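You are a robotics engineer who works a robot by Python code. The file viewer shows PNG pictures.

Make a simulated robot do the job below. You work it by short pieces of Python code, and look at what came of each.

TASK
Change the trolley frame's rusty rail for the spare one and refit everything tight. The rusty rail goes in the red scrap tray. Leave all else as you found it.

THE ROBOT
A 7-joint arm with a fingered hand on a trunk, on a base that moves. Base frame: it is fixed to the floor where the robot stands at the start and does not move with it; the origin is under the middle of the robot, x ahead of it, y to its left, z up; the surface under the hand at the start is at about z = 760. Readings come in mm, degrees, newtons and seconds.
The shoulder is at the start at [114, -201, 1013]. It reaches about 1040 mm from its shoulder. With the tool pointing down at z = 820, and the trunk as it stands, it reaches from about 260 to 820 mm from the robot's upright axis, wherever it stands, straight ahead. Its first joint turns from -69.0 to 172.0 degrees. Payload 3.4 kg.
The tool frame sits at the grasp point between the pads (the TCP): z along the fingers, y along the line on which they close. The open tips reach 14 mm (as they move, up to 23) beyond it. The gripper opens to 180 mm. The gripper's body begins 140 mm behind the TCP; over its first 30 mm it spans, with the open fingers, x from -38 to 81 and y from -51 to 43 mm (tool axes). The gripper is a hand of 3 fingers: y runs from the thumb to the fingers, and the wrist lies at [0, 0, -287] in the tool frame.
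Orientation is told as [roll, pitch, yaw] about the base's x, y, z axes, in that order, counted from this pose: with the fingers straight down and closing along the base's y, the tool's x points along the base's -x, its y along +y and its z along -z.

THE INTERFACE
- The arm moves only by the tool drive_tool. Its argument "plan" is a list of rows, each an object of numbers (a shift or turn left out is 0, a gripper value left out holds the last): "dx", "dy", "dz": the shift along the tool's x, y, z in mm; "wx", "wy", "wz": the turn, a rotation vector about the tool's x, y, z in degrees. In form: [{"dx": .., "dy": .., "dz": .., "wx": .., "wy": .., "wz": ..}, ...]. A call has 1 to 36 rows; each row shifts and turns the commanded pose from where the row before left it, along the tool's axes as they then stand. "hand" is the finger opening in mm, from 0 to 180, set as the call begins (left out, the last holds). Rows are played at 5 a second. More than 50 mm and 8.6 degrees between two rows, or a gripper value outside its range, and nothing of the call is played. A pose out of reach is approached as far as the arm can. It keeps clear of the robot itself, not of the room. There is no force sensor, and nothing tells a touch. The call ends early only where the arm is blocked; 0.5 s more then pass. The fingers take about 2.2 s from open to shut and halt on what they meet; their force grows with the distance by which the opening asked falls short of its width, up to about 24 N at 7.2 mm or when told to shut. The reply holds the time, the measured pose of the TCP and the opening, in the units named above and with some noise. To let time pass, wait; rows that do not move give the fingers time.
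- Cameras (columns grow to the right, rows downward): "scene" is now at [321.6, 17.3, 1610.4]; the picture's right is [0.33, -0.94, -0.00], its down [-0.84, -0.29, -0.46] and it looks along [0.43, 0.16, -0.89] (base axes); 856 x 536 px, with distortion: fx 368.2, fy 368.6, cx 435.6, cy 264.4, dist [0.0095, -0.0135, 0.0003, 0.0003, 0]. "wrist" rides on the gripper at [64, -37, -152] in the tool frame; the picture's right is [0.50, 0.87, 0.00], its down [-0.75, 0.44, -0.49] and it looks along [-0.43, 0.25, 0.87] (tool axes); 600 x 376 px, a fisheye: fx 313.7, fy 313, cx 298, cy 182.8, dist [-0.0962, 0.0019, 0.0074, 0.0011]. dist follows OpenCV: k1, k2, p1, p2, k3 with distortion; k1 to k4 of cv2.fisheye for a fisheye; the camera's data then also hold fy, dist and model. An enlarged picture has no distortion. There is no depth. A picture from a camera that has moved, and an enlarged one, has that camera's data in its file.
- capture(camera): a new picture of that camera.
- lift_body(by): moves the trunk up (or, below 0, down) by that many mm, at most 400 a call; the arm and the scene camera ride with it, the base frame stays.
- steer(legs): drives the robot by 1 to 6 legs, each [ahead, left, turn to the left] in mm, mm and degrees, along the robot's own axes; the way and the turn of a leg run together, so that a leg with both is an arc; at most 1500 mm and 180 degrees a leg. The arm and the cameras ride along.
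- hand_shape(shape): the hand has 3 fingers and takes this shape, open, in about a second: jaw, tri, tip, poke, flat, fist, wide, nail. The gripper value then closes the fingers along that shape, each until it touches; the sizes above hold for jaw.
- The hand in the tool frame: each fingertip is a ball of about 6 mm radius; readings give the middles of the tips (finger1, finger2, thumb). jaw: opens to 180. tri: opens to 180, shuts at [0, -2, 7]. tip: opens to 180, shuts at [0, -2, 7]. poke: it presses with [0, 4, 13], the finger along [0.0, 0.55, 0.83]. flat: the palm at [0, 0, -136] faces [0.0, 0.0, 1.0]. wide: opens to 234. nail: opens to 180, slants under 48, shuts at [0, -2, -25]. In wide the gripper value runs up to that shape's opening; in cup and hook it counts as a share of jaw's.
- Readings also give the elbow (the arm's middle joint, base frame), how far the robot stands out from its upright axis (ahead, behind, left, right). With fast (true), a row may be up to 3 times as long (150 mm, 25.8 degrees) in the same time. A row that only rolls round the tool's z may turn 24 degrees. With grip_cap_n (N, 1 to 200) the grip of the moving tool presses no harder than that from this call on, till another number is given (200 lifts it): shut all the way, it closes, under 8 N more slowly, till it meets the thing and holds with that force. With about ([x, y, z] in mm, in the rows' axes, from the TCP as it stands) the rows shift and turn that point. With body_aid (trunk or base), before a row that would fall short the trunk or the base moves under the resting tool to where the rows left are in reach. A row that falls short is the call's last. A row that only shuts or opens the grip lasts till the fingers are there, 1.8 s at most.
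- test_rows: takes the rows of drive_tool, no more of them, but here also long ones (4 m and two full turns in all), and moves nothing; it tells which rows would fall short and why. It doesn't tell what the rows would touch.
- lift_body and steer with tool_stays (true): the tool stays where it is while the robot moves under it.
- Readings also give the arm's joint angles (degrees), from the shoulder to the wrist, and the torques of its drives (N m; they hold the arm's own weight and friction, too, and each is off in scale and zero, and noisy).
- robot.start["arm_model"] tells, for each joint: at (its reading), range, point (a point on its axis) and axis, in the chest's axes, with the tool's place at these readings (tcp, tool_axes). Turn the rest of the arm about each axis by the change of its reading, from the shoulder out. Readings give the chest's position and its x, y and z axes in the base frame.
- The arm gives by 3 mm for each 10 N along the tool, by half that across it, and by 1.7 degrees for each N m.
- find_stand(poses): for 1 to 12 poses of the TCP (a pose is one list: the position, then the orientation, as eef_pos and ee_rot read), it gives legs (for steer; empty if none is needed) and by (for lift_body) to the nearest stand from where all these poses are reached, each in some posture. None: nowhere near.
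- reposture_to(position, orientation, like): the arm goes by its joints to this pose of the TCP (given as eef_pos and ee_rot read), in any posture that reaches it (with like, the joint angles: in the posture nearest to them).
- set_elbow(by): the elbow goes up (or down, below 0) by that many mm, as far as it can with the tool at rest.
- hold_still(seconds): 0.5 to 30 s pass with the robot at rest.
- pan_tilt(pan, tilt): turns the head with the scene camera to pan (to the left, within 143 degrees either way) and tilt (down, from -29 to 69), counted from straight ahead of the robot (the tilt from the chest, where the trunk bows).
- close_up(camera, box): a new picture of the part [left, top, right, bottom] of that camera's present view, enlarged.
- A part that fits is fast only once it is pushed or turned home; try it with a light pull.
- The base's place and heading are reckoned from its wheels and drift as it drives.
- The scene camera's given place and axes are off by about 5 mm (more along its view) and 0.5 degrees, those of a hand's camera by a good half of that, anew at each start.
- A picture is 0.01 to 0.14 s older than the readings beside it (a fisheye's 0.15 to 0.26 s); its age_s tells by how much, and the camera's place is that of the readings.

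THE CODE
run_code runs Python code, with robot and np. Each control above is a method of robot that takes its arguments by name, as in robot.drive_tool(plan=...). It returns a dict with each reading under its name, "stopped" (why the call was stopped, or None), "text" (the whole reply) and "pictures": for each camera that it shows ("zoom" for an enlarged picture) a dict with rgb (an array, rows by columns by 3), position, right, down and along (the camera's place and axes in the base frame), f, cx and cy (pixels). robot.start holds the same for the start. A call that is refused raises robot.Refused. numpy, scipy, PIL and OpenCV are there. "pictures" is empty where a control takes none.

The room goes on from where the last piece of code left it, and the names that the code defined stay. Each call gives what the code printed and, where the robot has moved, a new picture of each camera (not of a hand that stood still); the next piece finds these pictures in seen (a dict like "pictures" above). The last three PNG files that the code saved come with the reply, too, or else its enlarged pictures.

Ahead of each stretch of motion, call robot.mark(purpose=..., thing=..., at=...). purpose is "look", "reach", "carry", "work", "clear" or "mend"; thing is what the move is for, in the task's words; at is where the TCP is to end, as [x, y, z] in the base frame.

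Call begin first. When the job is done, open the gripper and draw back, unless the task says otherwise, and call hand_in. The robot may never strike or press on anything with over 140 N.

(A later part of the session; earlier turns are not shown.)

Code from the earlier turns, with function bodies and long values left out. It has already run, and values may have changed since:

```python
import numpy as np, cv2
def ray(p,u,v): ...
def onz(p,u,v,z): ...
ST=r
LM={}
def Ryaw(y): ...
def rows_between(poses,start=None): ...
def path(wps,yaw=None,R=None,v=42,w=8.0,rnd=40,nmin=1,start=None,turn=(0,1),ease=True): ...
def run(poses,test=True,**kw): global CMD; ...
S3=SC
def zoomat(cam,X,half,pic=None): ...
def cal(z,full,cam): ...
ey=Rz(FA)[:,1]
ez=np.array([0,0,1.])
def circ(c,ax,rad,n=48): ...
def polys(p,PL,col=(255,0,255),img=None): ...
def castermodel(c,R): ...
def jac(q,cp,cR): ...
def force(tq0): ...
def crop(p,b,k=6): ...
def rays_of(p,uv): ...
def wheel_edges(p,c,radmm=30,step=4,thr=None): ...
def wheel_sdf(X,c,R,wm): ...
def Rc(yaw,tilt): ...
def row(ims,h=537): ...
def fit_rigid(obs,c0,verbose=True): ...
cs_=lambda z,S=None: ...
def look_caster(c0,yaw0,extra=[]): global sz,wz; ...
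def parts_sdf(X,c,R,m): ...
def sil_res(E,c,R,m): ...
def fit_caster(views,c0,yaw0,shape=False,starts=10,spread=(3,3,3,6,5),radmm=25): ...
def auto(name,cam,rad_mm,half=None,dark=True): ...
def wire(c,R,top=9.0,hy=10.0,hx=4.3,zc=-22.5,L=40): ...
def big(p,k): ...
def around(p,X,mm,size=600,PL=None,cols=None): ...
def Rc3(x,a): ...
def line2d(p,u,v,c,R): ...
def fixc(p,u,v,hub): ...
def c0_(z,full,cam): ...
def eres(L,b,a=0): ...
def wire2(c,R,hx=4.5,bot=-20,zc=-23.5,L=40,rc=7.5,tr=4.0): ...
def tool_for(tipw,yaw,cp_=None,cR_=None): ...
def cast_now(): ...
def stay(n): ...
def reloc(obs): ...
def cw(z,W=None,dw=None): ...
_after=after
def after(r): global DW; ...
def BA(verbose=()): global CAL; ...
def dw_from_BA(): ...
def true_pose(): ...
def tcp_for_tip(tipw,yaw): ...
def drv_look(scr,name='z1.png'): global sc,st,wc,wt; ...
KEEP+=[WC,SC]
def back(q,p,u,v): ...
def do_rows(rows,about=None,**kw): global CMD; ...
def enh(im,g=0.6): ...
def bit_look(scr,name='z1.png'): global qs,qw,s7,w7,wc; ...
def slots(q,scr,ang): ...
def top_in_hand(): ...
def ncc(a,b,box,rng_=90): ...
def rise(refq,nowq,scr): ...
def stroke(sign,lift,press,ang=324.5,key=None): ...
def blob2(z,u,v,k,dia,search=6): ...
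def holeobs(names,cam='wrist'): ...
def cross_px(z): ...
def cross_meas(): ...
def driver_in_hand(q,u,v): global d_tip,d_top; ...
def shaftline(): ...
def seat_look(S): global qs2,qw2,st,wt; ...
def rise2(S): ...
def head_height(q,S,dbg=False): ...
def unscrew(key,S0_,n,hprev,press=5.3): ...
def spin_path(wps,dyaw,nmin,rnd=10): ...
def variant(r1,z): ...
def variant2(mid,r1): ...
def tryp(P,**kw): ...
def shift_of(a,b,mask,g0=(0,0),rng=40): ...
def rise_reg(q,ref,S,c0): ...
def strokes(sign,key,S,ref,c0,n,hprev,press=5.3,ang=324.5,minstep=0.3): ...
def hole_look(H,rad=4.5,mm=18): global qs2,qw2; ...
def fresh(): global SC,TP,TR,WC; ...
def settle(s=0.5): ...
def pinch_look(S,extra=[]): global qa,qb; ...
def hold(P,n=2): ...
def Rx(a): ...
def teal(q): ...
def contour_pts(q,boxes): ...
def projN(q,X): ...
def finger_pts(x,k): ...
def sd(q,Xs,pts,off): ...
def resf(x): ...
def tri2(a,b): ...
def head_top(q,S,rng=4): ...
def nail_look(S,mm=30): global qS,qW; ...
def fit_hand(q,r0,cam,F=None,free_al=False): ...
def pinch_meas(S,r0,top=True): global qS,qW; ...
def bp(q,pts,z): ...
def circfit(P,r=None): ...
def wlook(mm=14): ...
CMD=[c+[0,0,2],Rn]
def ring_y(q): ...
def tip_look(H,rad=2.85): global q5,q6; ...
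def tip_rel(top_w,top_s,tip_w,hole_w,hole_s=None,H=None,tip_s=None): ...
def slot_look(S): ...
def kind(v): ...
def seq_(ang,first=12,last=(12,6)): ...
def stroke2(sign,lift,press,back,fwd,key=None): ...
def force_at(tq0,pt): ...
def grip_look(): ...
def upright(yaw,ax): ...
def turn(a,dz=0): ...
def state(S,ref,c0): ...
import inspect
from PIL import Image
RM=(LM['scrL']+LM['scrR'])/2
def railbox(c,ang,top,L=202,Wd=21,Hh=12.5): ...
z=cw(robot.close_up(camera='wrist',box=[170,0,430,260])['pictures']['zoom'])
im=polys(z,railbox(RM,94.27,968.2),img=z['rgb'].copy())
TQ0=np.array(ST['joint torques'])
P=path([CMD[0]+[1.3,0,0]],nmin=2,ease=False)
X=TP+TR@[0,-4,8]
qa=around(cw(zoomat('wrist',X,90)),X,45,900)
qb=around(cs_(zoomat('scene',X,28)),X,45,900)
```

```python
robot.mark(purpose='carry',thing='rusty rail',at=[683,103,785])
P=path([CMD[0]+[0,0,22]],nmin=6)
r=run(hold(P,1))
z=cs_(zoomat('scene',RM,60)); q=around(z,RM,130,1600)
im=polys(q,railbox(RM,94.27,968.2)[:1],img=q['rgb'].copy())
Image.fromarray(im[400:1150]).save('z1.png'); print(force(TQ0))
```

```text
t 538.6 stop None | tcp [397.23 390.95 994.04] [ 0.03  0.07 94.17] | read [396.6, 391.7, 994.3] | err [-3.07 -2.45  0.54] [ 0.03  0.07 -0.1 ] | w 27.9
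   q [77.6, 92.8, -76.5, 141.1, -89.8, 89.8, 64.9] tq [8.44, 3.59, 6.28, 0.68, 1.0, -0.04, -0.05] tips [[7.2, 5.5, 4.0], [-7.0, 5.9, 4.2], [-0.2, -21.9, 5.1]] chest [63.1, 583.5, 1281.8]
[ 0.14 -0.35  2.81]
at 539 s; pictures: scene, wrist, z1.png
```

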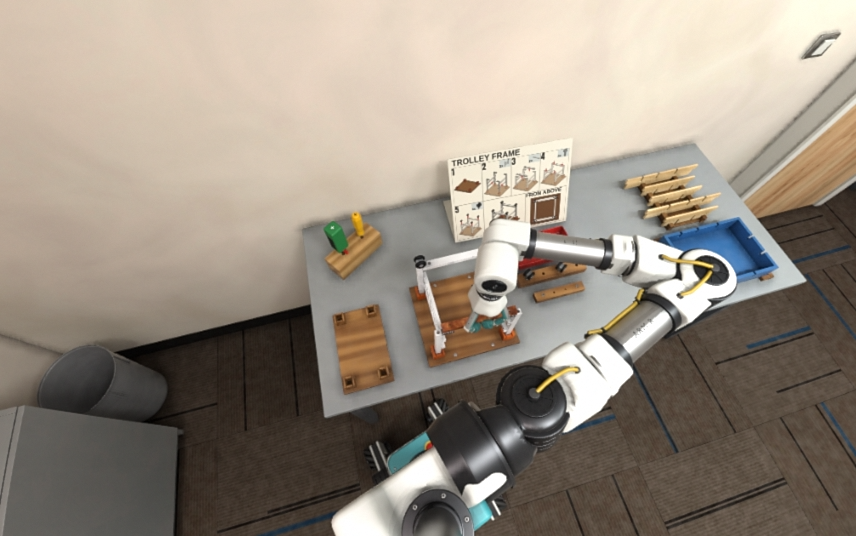

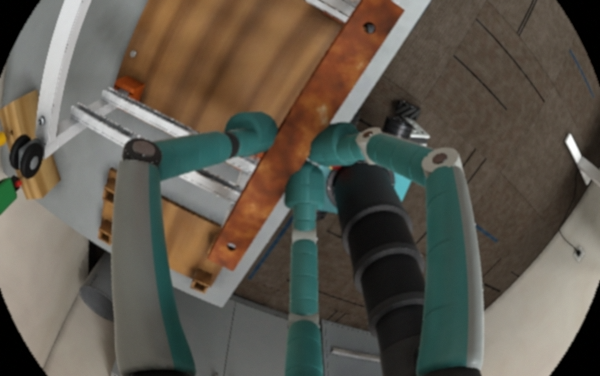

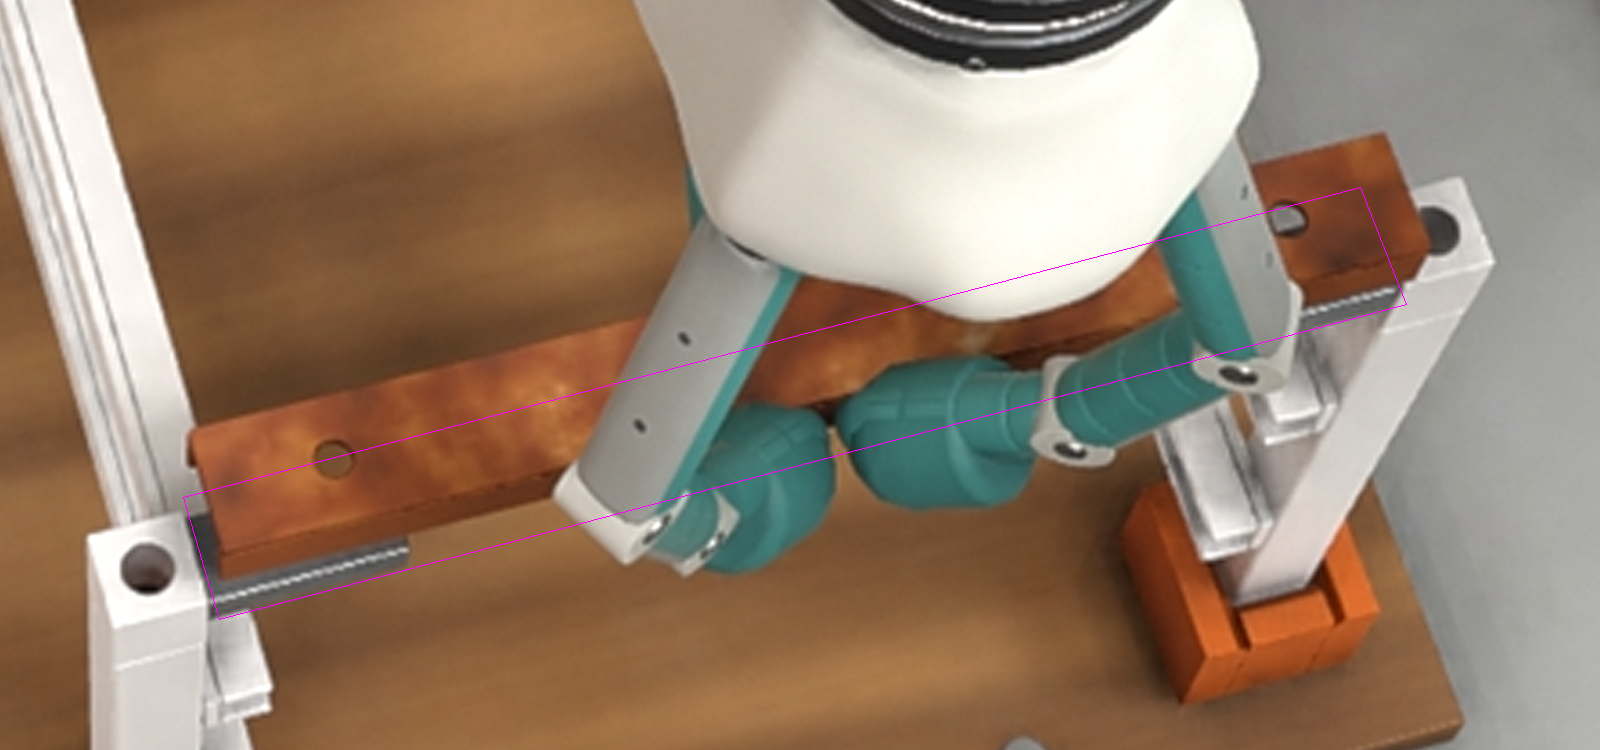

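```python
for k,v in LM.items(): print(k,np.round(v,1))
TC=np.array([688,103,780.])
z=cs_(zoomat('scene',TC,50)); q=around(z,TC,190,1400)
Image.fromarray(q['rgb'][350:1050]).save('z1.png')
print([ (k,type(v)) for k,v in KEEP.items()] if isinstance(KEEP,dict) else len(KEEP))
```

```text
c1 [580.8 164.4 785.1]
c2 [585.4 104.6 784.7]
c3 [589.8  44.7 784.6]
c4 [594.3 -15.2 784.6]
gtop [761.2 746.5 984.2]
hubFL [581.7 511.1 992.6]
hubFR [597.4 300.  992.4]
hubL [382.4 496.5 992.5]
hubR [398.1 285.2 991.9]
r1 [ 564.7 -128.9  770.6]
r2 [ 491.9 -271.3  770.2]
s1 [513.3 129.4 777. ]
s2 [516.3  89.5 776.9]
s3 [519.3  49.6 776.8]
s4 [522.2   9.7 776.9]
scrFL [597.4 486.6 973. ]
scrL [398.  471.8 973.3]
scrR [409.8 312.  973. ]
ytop [816.8 679.8 954. ]
scrFR [609.1 326.8 972.8]
yhole [815.8 681.8 827.3]
sockL [395.8 501.7 968. ]
sockR [412.  282.1 967.9]
15
at 539 s; pictures: z1.png
```

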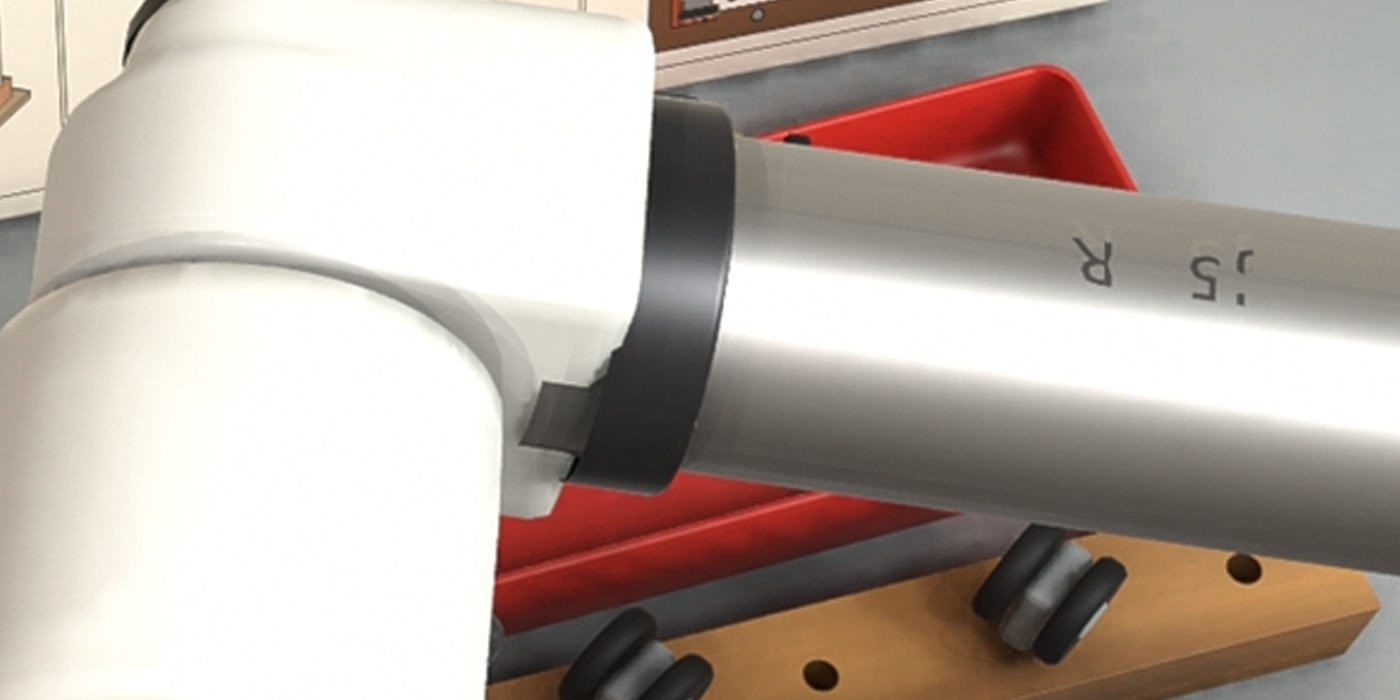

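```python
for n in ['S0','S1','S2','S3','S6','S9','W0','W2','W3','W4','W5','W6','W9']:
    v=globals().get(n)
    if isinstance(v,dict) and 'rgb' in v: print(n,v['rgb'].shape,np.round(v['position']),np.round(v['along'],2))
print(list(KEEP.keys()) if isinstance(KEEP,dict) else type(KEEP))
ims=[];QQ=[]
for n in ['S0','S2']:
    v=globals()[n]; c=cal(v,v,'scene'); q=around(c,TC,200,950); QQ.append(q)
    a=np.array([np.cos(np.radians(94.27)),np.sin(np.radians(94.27)),0]); b=np.cross(ez,a); cc=np.array([688,103,795.])
    ims.append(polys(q,[np.array([cc+a*i*125+b*j*55 for i,j in((-1,-1),(1,-1),(1,1),(-1,1),(-1,-1))])],img=q['rgb'].copy()))
Image.fromarray(np.hstack(ims)).save('z1.png')
```

```text
S0 (536, 856, 3) [ 322.   17. 1610.] [ 0.43  0.16 -0.89]
S1 (536, 856, 3) [  85.   16. 1831.] [ 0.44  0.16 -0.89]
S2 (536, 856, 3) [ 141.  579. 1831.] [ 0.46 -0.09 -0.89]
S3 (536, 856, 3) [ 140.  574. 1833.] [ 0.46 -0.09 -0.89]
S6 (536, 856, 3) [ 142.  571. 1832.] [ 0.46 -0.09 -0.89]
S9 (536, 856, 3) [ 142.  571. 1828.] [ 0.46 -0.09 -0.89]
W0 (376, 600, 3) [ 371.  -34. 1319.] [ 0.43  0.25 -0.87]
W2 (376, 600, 3) [ 412.  687. 1320.] [ 0.31  0.38 -0.87]
W3 (376, 600, 3) [ 440.  438. 1226.] [-0.28  0.4  -0.87]
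W4 (376, 600, 3) [ 433.  434. 1153.] [-0.28  0.41 -0.87]
W5 (376, 600, 3) [ 432.  434. 1150.] [-0.28  0.41 -0.87]
W6 (376, 600, 3) [ 433.  433. 1157.] [-0.27  0.4  -0.87]
W9 (376, 600, 3) [ 657.  156. 1003.] [-0.49  0.01 -0.87]
<class 'list'>
at 539 s; pictures: z1.png
```

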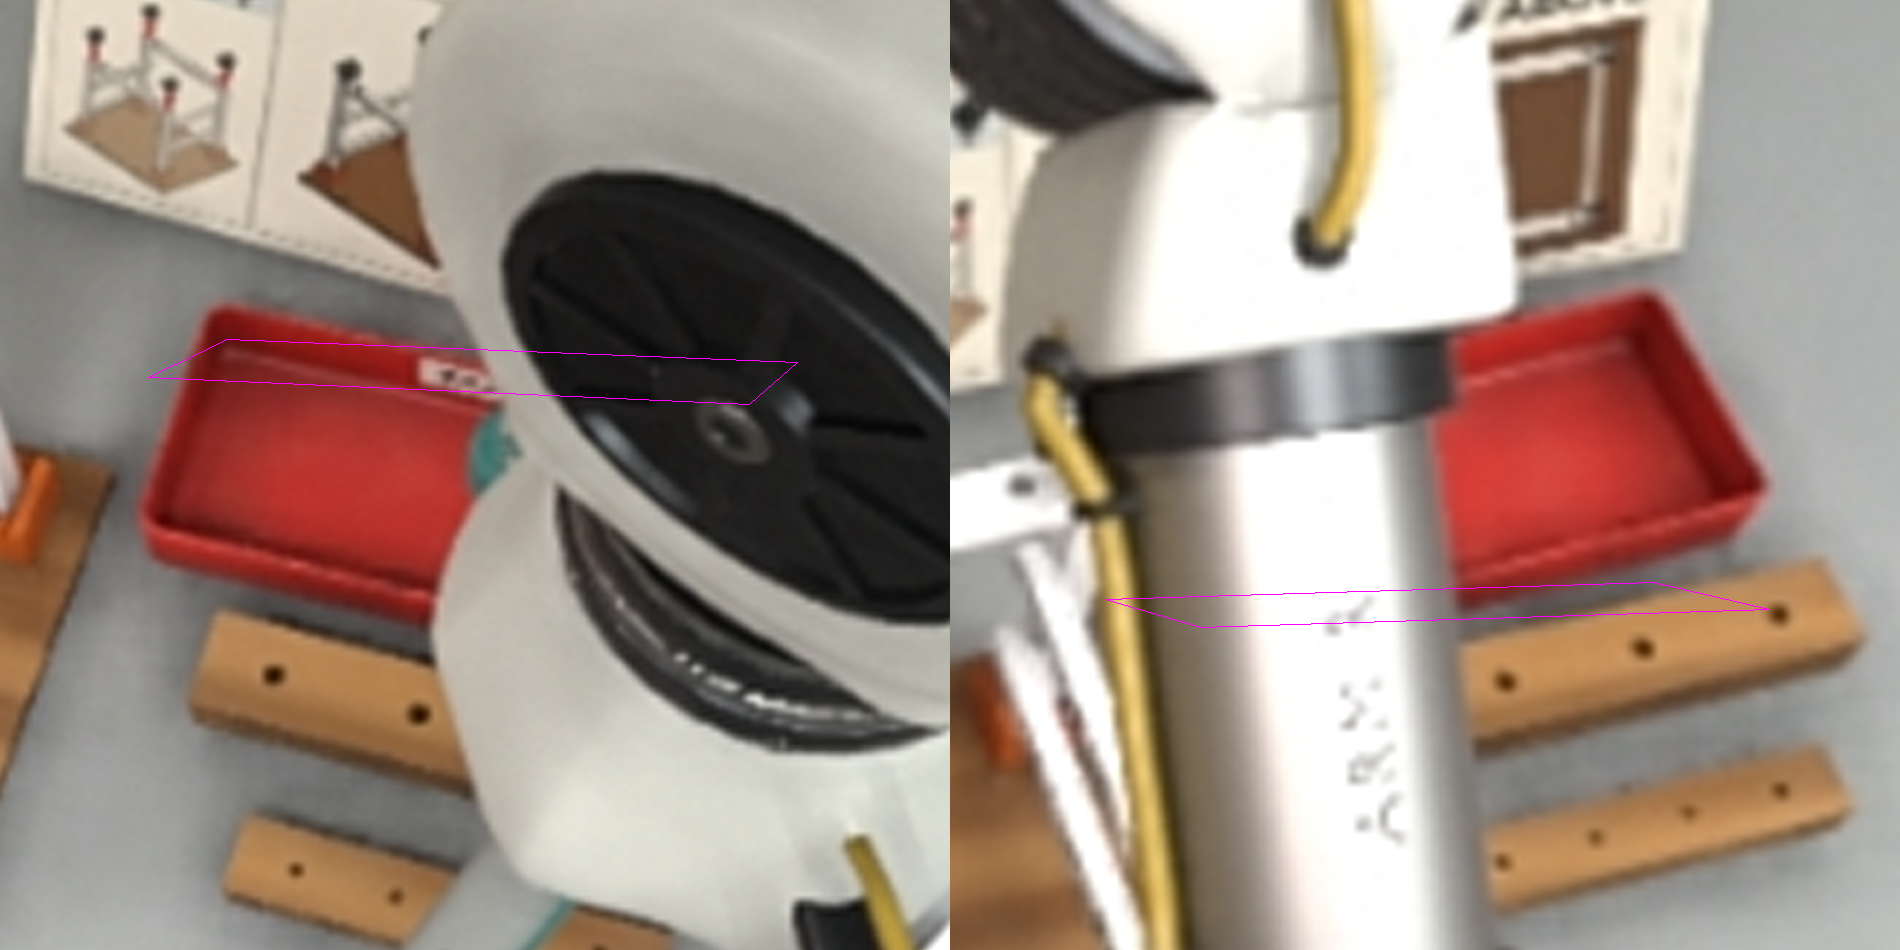

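```python
for q,n in zip(QQ,['S0','S2']):
    v=globals()[n]
    if 'fy' in q: q['fy']=v['fy']*q['f']/v['f']
print([onz(QQ[0],u,v,795) for u,v in ((213,300),(136,525))])
print([onz(QQ[1],u-950,v,795) for u,v in ((1658,283),(1775,492))])
print('poster foot',onz(QQ[0],25,180,760),onz(QQ[0],440,297,760),onz(QQ[1],1682-950,250,760))
c=cal(S3,S3,'scene'); q=around(c,np.array([830,180,880.]),300,1000); q['fy']=S3['fy']*q['f']/S3['f']; QP=q
Image.fromarray(q['rgb']).save('z1.png')
```

```text
[array([722.21, 233.87, 795.  ]), array([613.93, 224.99, 795.  ])]
[array([753.15, -19.9 , 795.  ]), array([645.13, -29.35, 795.  ])]
poster foot [769.75 348.9  760.  ] [775.03 147.43 760.  ] [788.87 -57.31 760.  ]
at 539 s; pictures: z1.png
```

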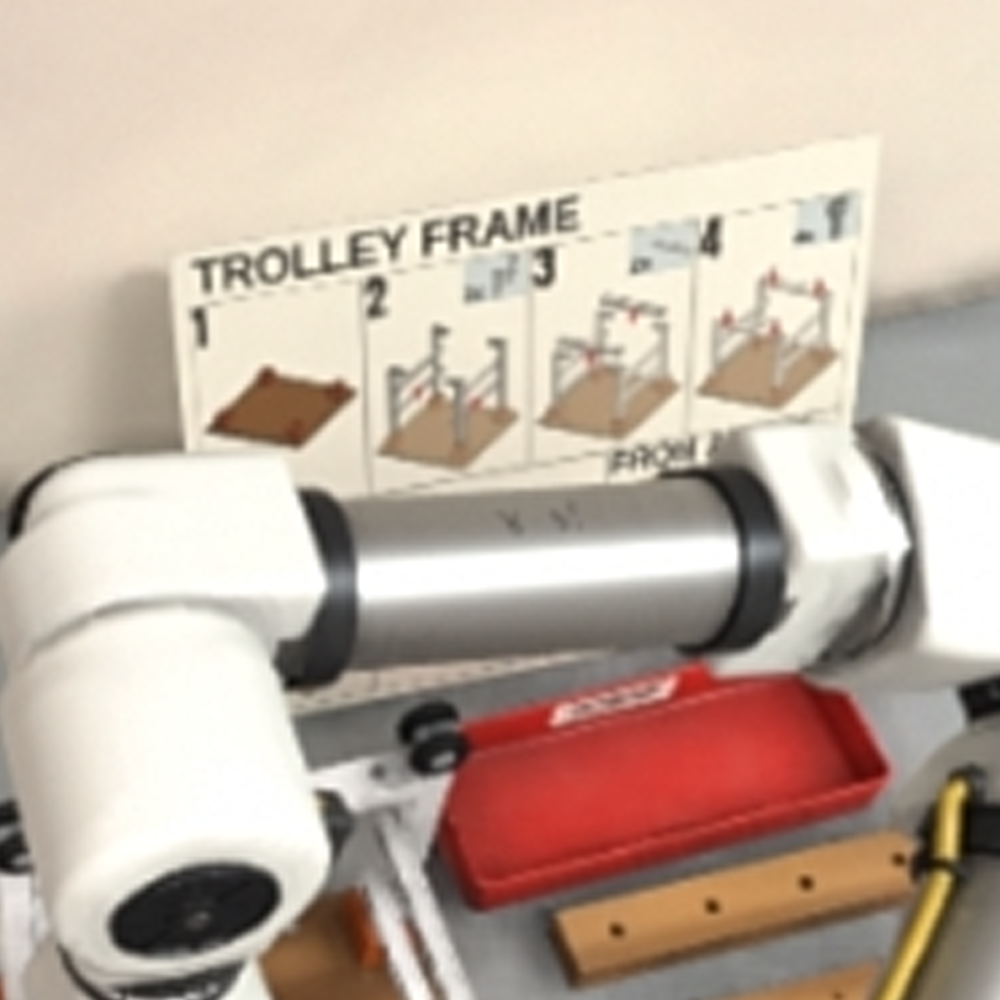

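```python
print([onz(QP,u,v,795) for u,v in ((470,893),(892,775))])
robot.mark(purpose='carry',thing='rusty rail',at=[678,104,779])
P=path([CMD[0]+[0,0,22],[440,150,1015],[678,104,950],[678,104,826]],rnd=[18,110,80],v=42)
print(len(P)); r=run(hold(P,2))
TC=np.array([689,102.5,795.])
def rect(c,ang,L,Wd):
    a=np.array([np.cos(np.radians(ang)),np.sin(np.radians(ang)),0]); b=np.cross(ez,a)
    return np.array([c+a*i*L/2+b*j*Wd/2 for i,j in((-1,-1),(1,-1),(1,1),(-1,1),(-1,-1))])
z=cs_(zoomat('scene',TC,40)); q=around(z,TC,160,1400)
Image.fromarray(polys(q,[rect(TC,94.5,255,108)],img=q['rgb'].copy())[250:1100]).save('z1.png')
```

```text
[array([617.54, 245.38, 795.  ]), array([646.33, -26.89, 795.  ])]
16
t 542.4 stop None | tcp [674.46  99.89 826.77] [ 0.14  0.1  94.25] | read [673.9, 99.6, 827.3] | err [-3.54 -4.11  0.77] [ 0.14  0.1  -0.02] | w 25.6
   q [63.2, 84.4, -87.0, 64.6, -81.9, 66.5, -4.8] tq [11.89, 12.28, 7.19, -0.41, 0.76, -0.23, -0.07] tips [[4.7, 7.1, 3.8], [-4.0, 7.8, 4.1], [0.2, -20.7, 6.5]] chest [62.8, 581.9, 1287.9]
at 542 s; pictures: scene, wrist, z1.png
```

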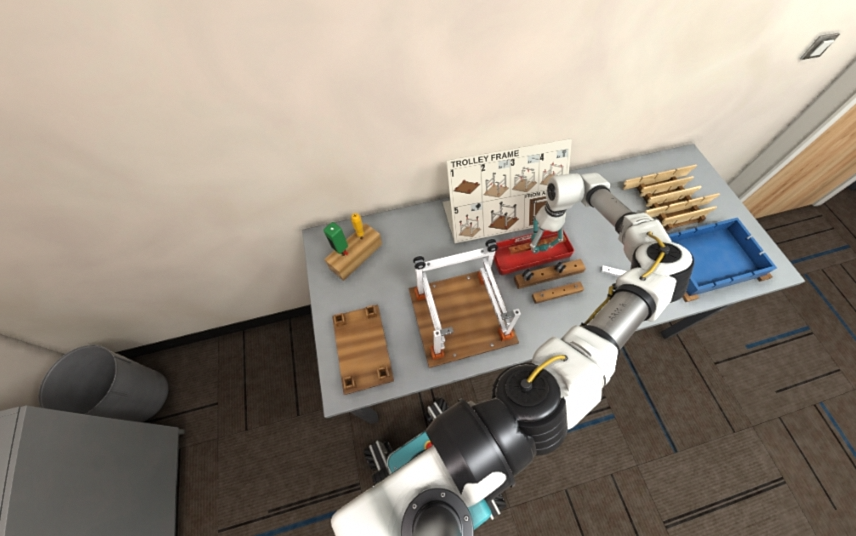

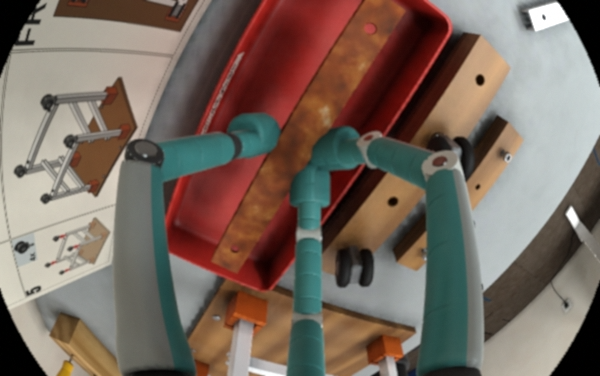

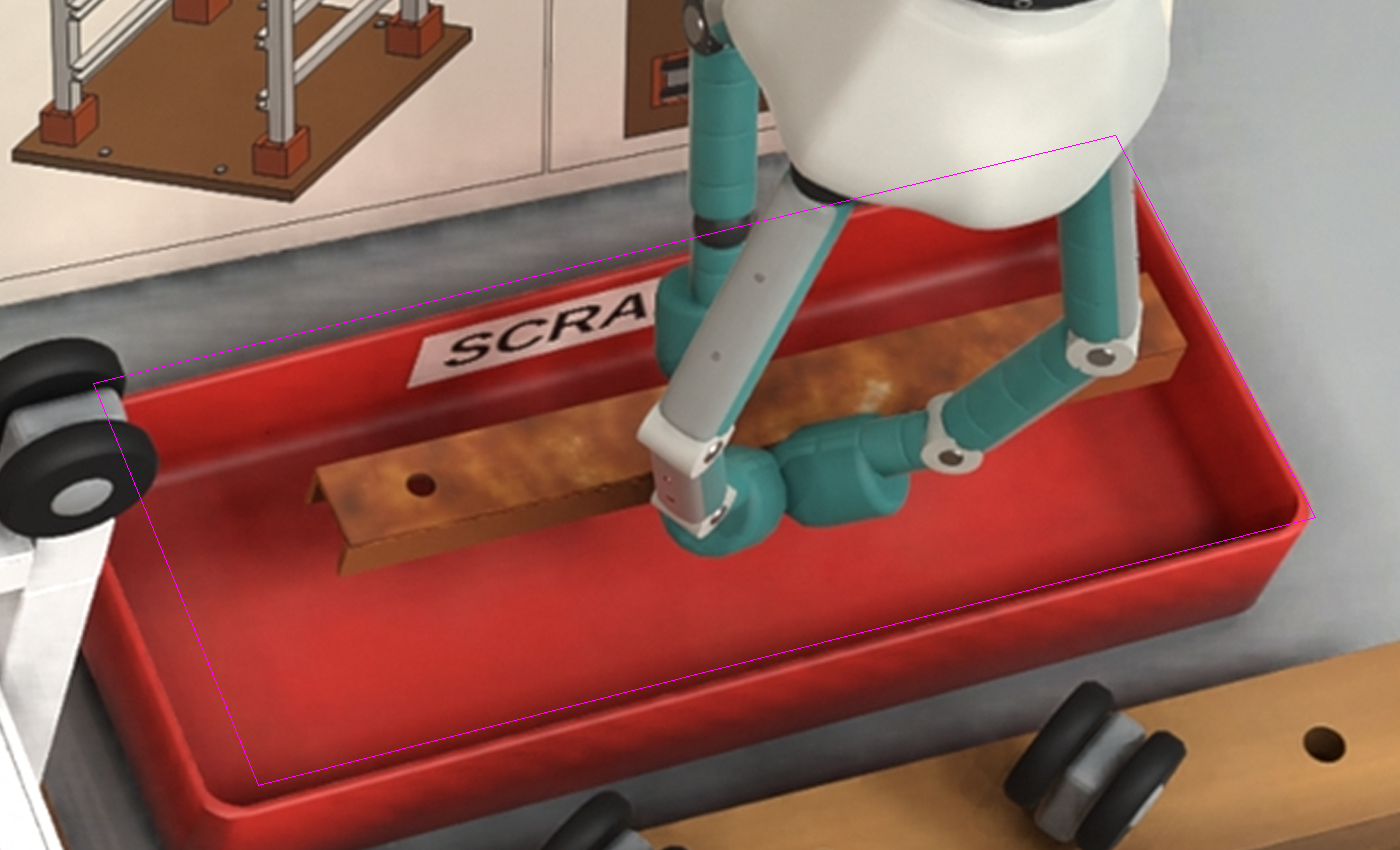

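```python
def rail_look(c,ang,mm=20,size=450):
    global QR4
    a=np.array([np.cos(np.radians(ang)),np.sin(np.radians(ang)),0]); QR4=[]; rows=[]
    for cam in ('wrist','scene'):
        row=[]
        for i in (1,-1):
            X=c+a*i*88
            z=cw(zoomat('wrist',X,45)) if cam=='wrist' else cs_(zoomat('scene',X,15))
            q=around(z,X,mm,size); QR4.append(q); row.append(polys(q,railbox(c,ang,c[2],L=200),img=enh(q['rgb'],.8)))
        rows.append(np.hstack(row))
    Image.fromarray(np.vstack(rows)).save('z1.png')
c=TP+TR@[0,-7.5,4]; print(c); rail_look(c,94.27,24,700)
```

```text
[681.93 100.43 822.76]
at 542 s; pictures: z1.png
```

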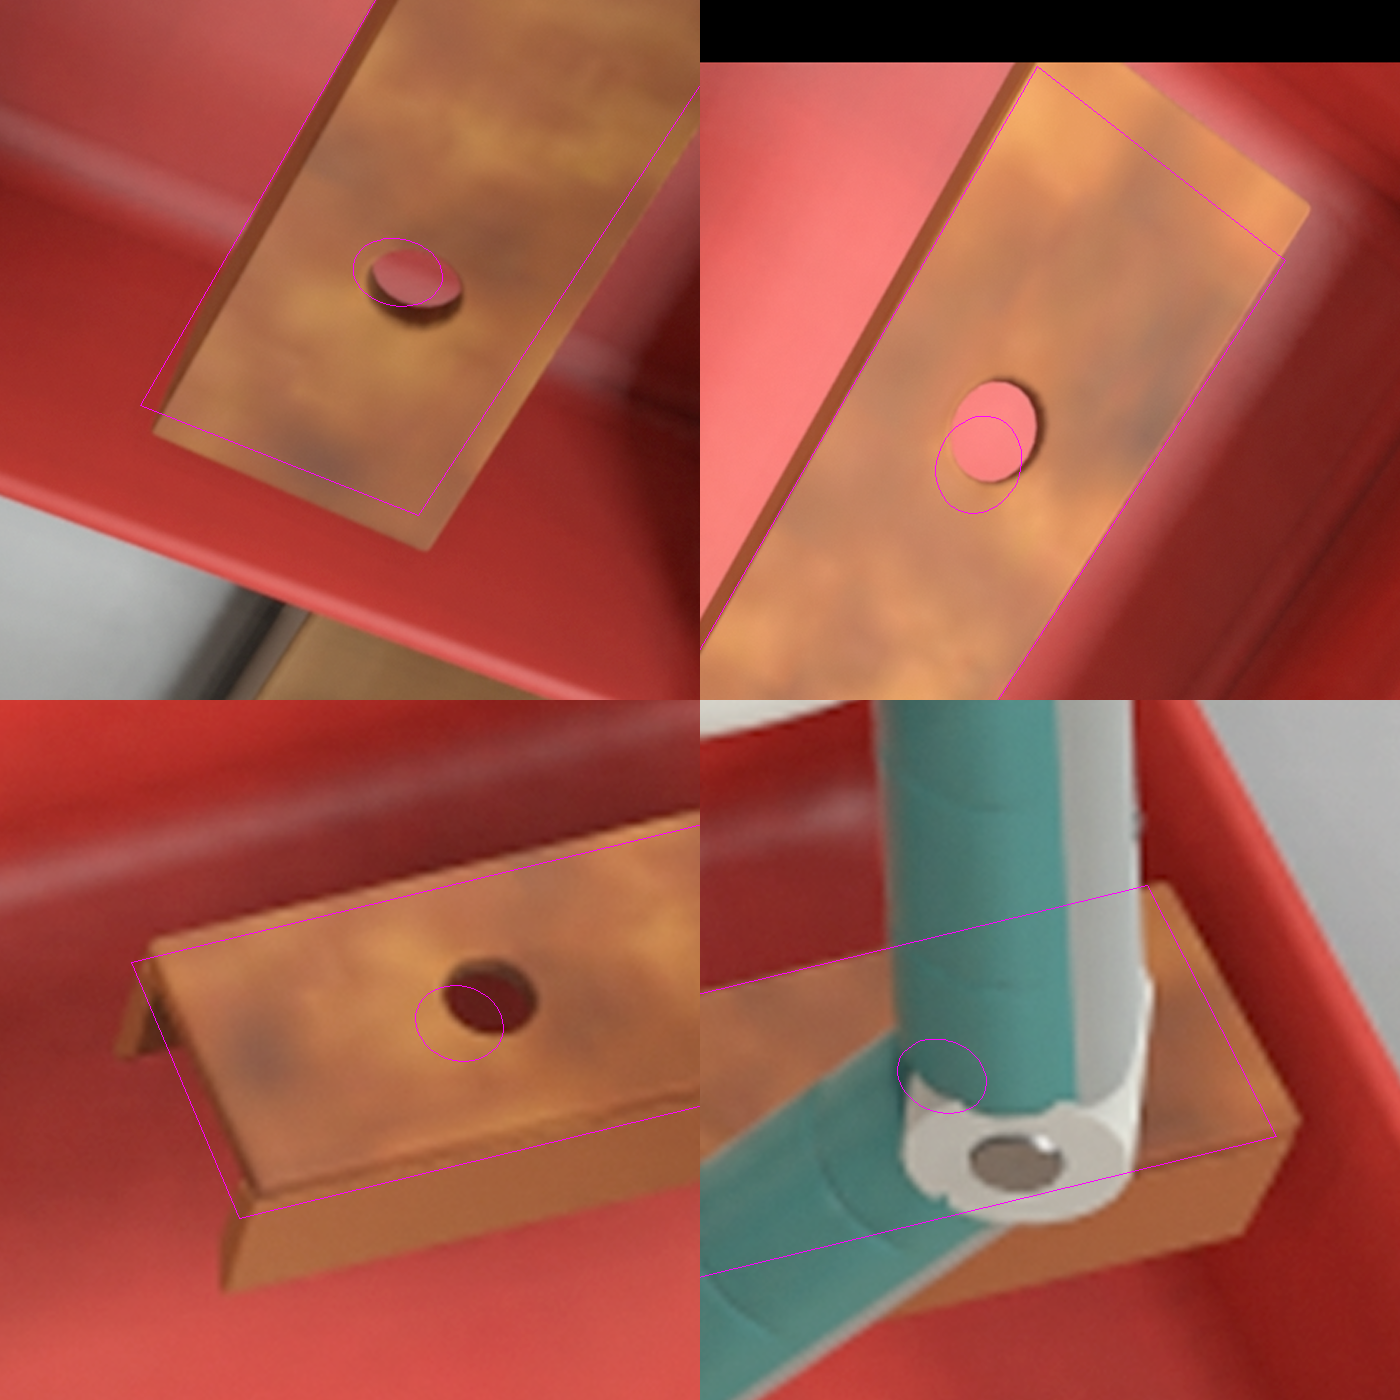

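```python
hl=tri2(ray(QR4[0],416,287),ray(QR4[2],490,297)); print('left hole',hl)
cl=tri2(ray(QR4[0],428,550),ray(QR4[2],258,498)); print('left near corner',cl)
cr=tri2(ray(QR4[1],610,208),ray(QR4[3],600,422)); print('right near corner',cr, np.linalg.norm(cl[0]-cr[0]))
o,d=ray(QR4[2],223,590); # bottom corner under the left near corner
t=np.linalg.lstsq(np.c_[d,ez],cl[0]-o,rcond=None)[0]; print('side depth',t[1])
print('far-left top corner',onz(QR4[2],152,243,hl[0][2]))
```

```text
left hole (array([675.52, 178.41, 825.7 ]), [np.float64(0.5132758455397377), np.float64(0.5132758455397385)])
left near corner (array([663.24, 198.72, 826.15]), [np.float64(0.3161775605912486), np.float64(0.31617756059088276)])
right near corner (array([679.77,  -2.73, 822.43]), [np.float64(0.4673544314068649), np.float64(0.46735443140708344)]) 202.16106658575558
side depth 12.53506852350367
far-left top corner [684.57 200.13 825.7 ]
at 542 s; pictures: none, as the robot has not moved
```

```python
TQ0=np.array(ST['joint torques'])
P=path([[676,112,812],[676,112,777.8]],rnd=8,v=12)
print(len(P)); r=run(hold(P,1)); print(force(TQ0))
z=cs_(zoomat('scene',TC,40)); q=around(z,TC,160,1400)
Image.fromarray(q['rgb'][350:1150]).save('z1.png')
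```

```text
6
t 544.6 stop None | tcp [673.81 110.19 777.21] [ 0.07  0.12 94.2 ] | read [671.3, 108.8, 779.2] | err [-2.19 -1.81 -0.59] [ 0.07  0.12 -0.07] | w 25.6
   q [60.7, 80.7, -91.8, 61.7, -78.8, 59.9, -5.2] tq [13.4, 12.06, 6.96, -1.32, 0.72, -0.1, -0.06] tips [[4.7, 7.1, 3.8], [-4.0, 7.8, 4.1], [0.2, -20.7, 6.5]] chest [63.2, 581.6, 1291.9]
[-0.34 -0.61  1.34]
at 545 s; pictures: scene, wrist, z1.png
```

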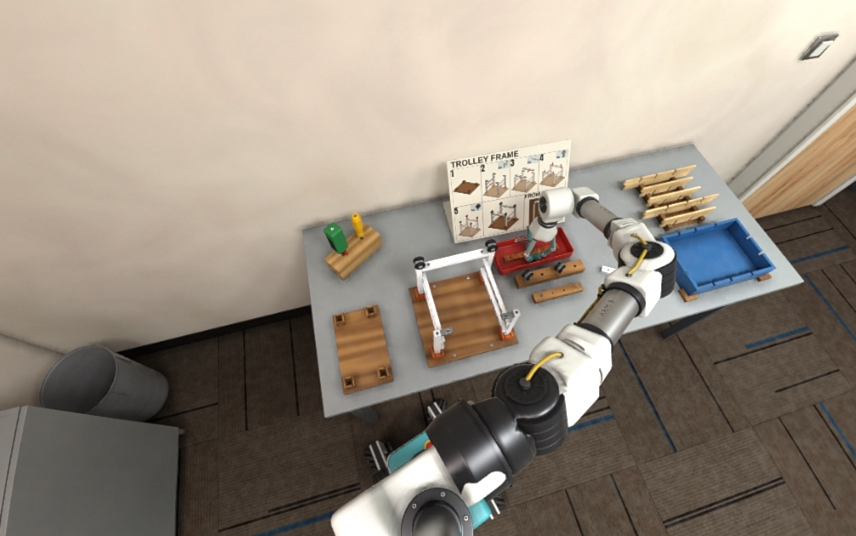

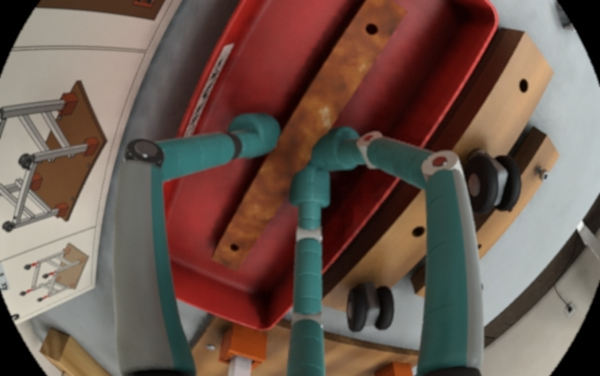

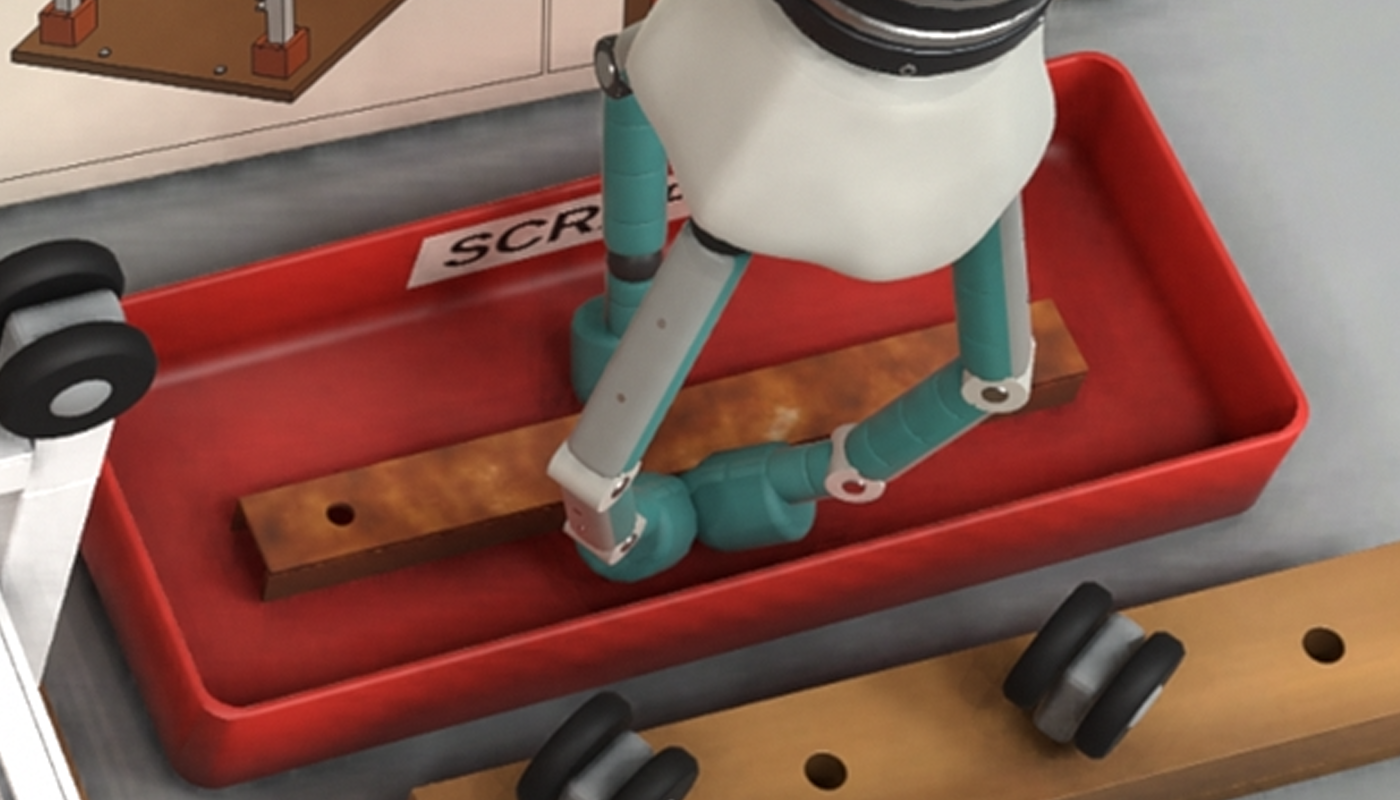

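```python
HL=np.r_[LM['scrL'][:2],966.2]; HR=np.r_[LM['scrR'][:2],966.2]
ims=[];TABQ=[]
for Hh,sg in ((HL,1),(HR,-1)):
    X=Hh+ey*sg*10; q=around(cs_(zoomat('scene',X,22)),X,36,900); TABQ.append(q)
    ims.append(polys(q,[circ(Hh,ez,2.5),circ(LM['sockL'] if sg>0 else LM['sockR'],ez,4.35)],img=q['rgb'].copy()))
Image.fromarray(np.hstack(ims)).save('z1.png')
SP=(LM['r1']+LM['r2'])/2; print(SP)
for yaw in (152.9,-27.1):
    ty=Ryaw(yaw)[:,1]; g=SP+ty*7; g[2]=775
    rows=rows_between([(g+[0,0,120],Ryaw(yaw)),(g,Ryaw(yaw))])
    print(yaw,g,robot.test_rows(plan=rows)['text'])
    print(robot.find_stand(poses=[list(map(float,g))+[0,0,yaw]])['text'])
```

```text
[ 528.27 -200.12  770.38]
152.9 [ 525.08 -206.35  775.  ] would fall short: row 2 (row 2: joint 3 at its end (1 is at the shoulder); short by 15.0 mm and 0.0 degrees; another posture of the arm reaches the last pose; with body_aid the robot looks for a place from which the rows are in reach)
fingertips at the last pose, as now bent (base frame): [[520.0, -218.0, 773.0], [512.0, -214.0, 773.0], [528.0, -191.0, 771.0]]
legs: [[75.0, -150.0, 0.0]]
by: 0.0
-27.1 [ 531.46 -193.89  775.  ] every row is in reach
fingertips at the last pose, as now bent (base frame): [[525.0, -187.0, 773.0], [533.0, -191.0, 773.0], [517.0, -214.0, 771.0]]
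legs: [[75.0, -150.0, 0.0]]
by: 0.0
at 545 s; pictures: scene, wrist, z1.png
```

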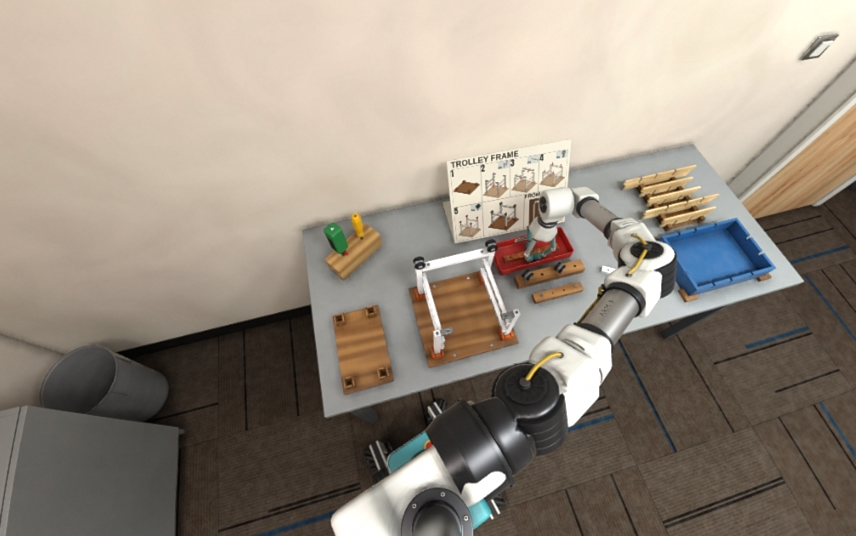

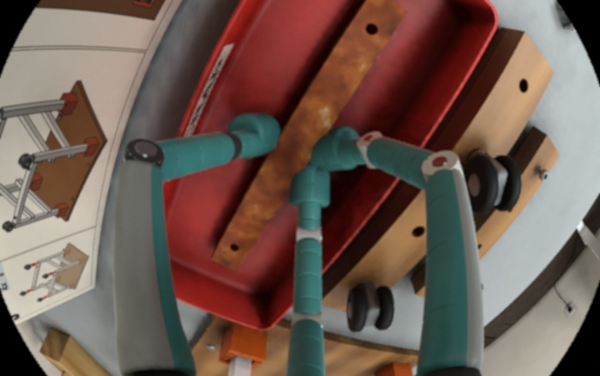

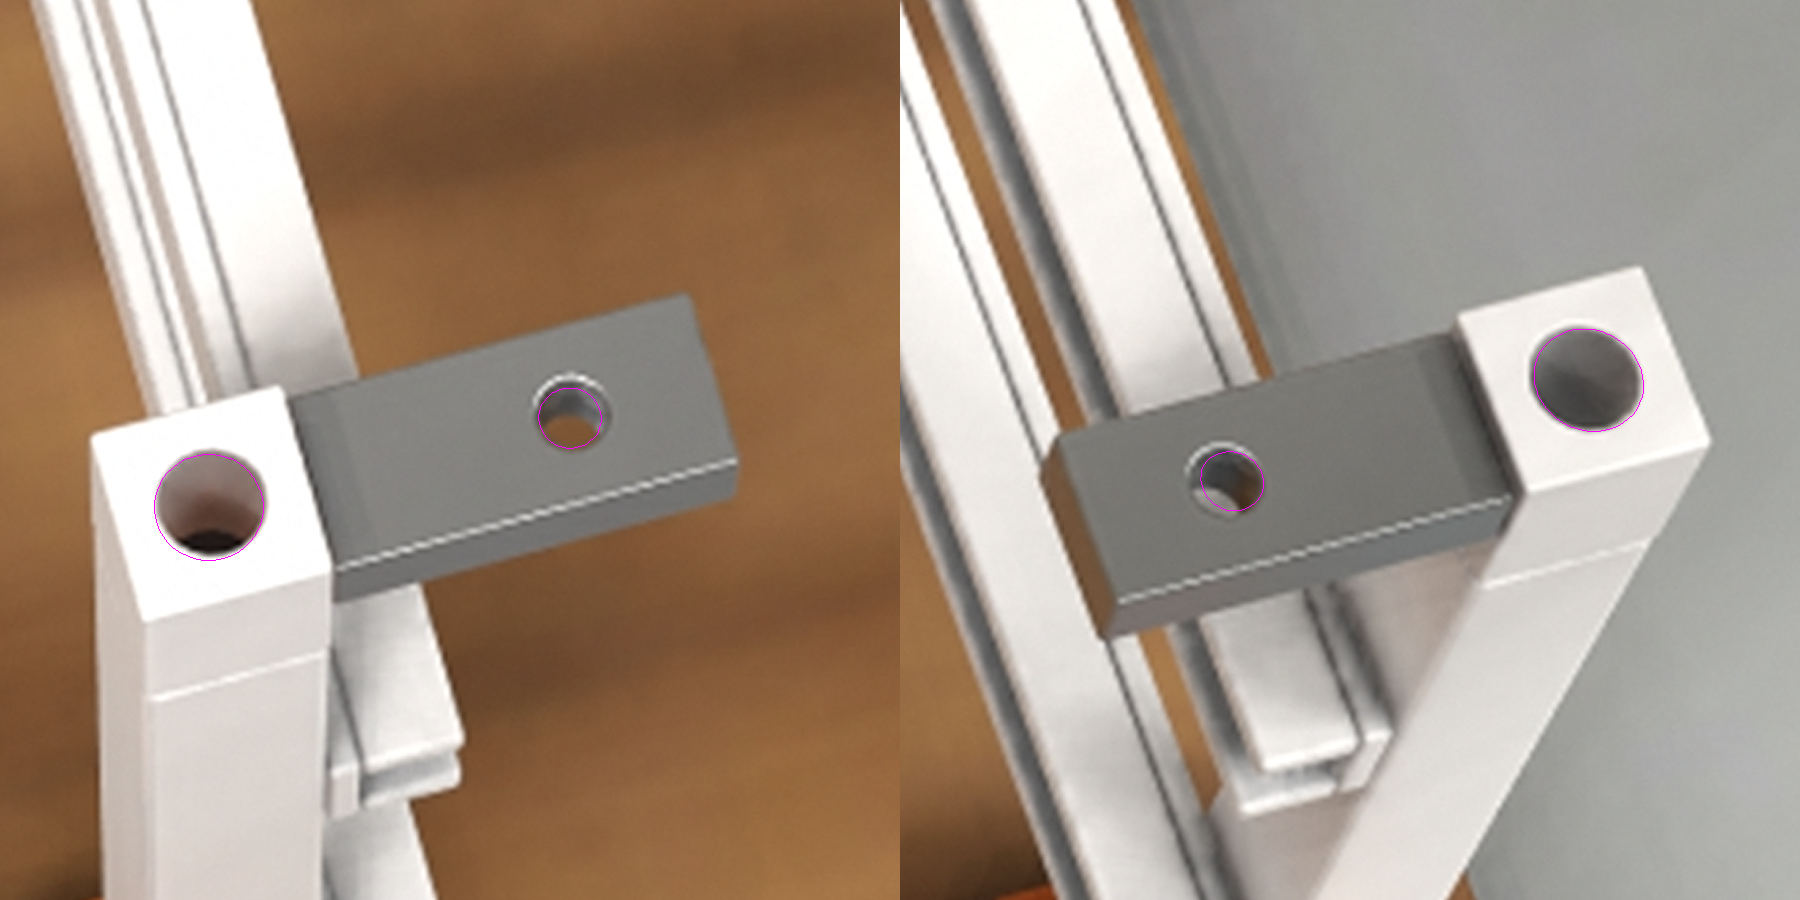

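```python
yaw=-27.1; ty=Ryaw(yaw)[:,1]; g=SP+ty*7+[3,3,0]; g[2]=775
for extra in ([0,0,0],[0,0,-8],[4,-8,-5],[8,-16,-5]):
    P=path([CMD[0]+[0,0,130],g+[0,0,120],g+extra],yaw=yaw,rnd=[70,70],turn=(.12,.85))
    print(extra,len(P),robot.test_rows(plan=rows_between(P))['text'].split('\n')[0])
z=cs_(zoomat('scene',SP,35)); q=around(z,SP,130,1400)
Image.fromarray(polys(q,railbox(SP,62.9,772),img=q['rgb'].copy())[350:1050]).save('z1.png')
```

```text
[0, 0, 0] 23 every row is in reach
[0, 0, -8] 23 every row is in reach
[4, -8, -5] 23 would fall short: row 22, 23 (row 22: joint 3 at its end (1 is at the shoulder); short by 11.0 mm and 0.0 degrees; another posture of the arm reaches the last pose; with body_aid the robot looks for a place from which the rows are in reach)
[8, -16, -5] 23 would fall short: row 21, 22, 23 (row 21: joint 3 at its end (1 is at the shoulder); short by 12.0 mm and 0.0 degrees; the last pose is in reach with the trunk moved by -50.0 mm; with body_aid the robot looks for a place from which the rows are in reach)
at 545 s; pictures: scene, wrist, z1.png
```

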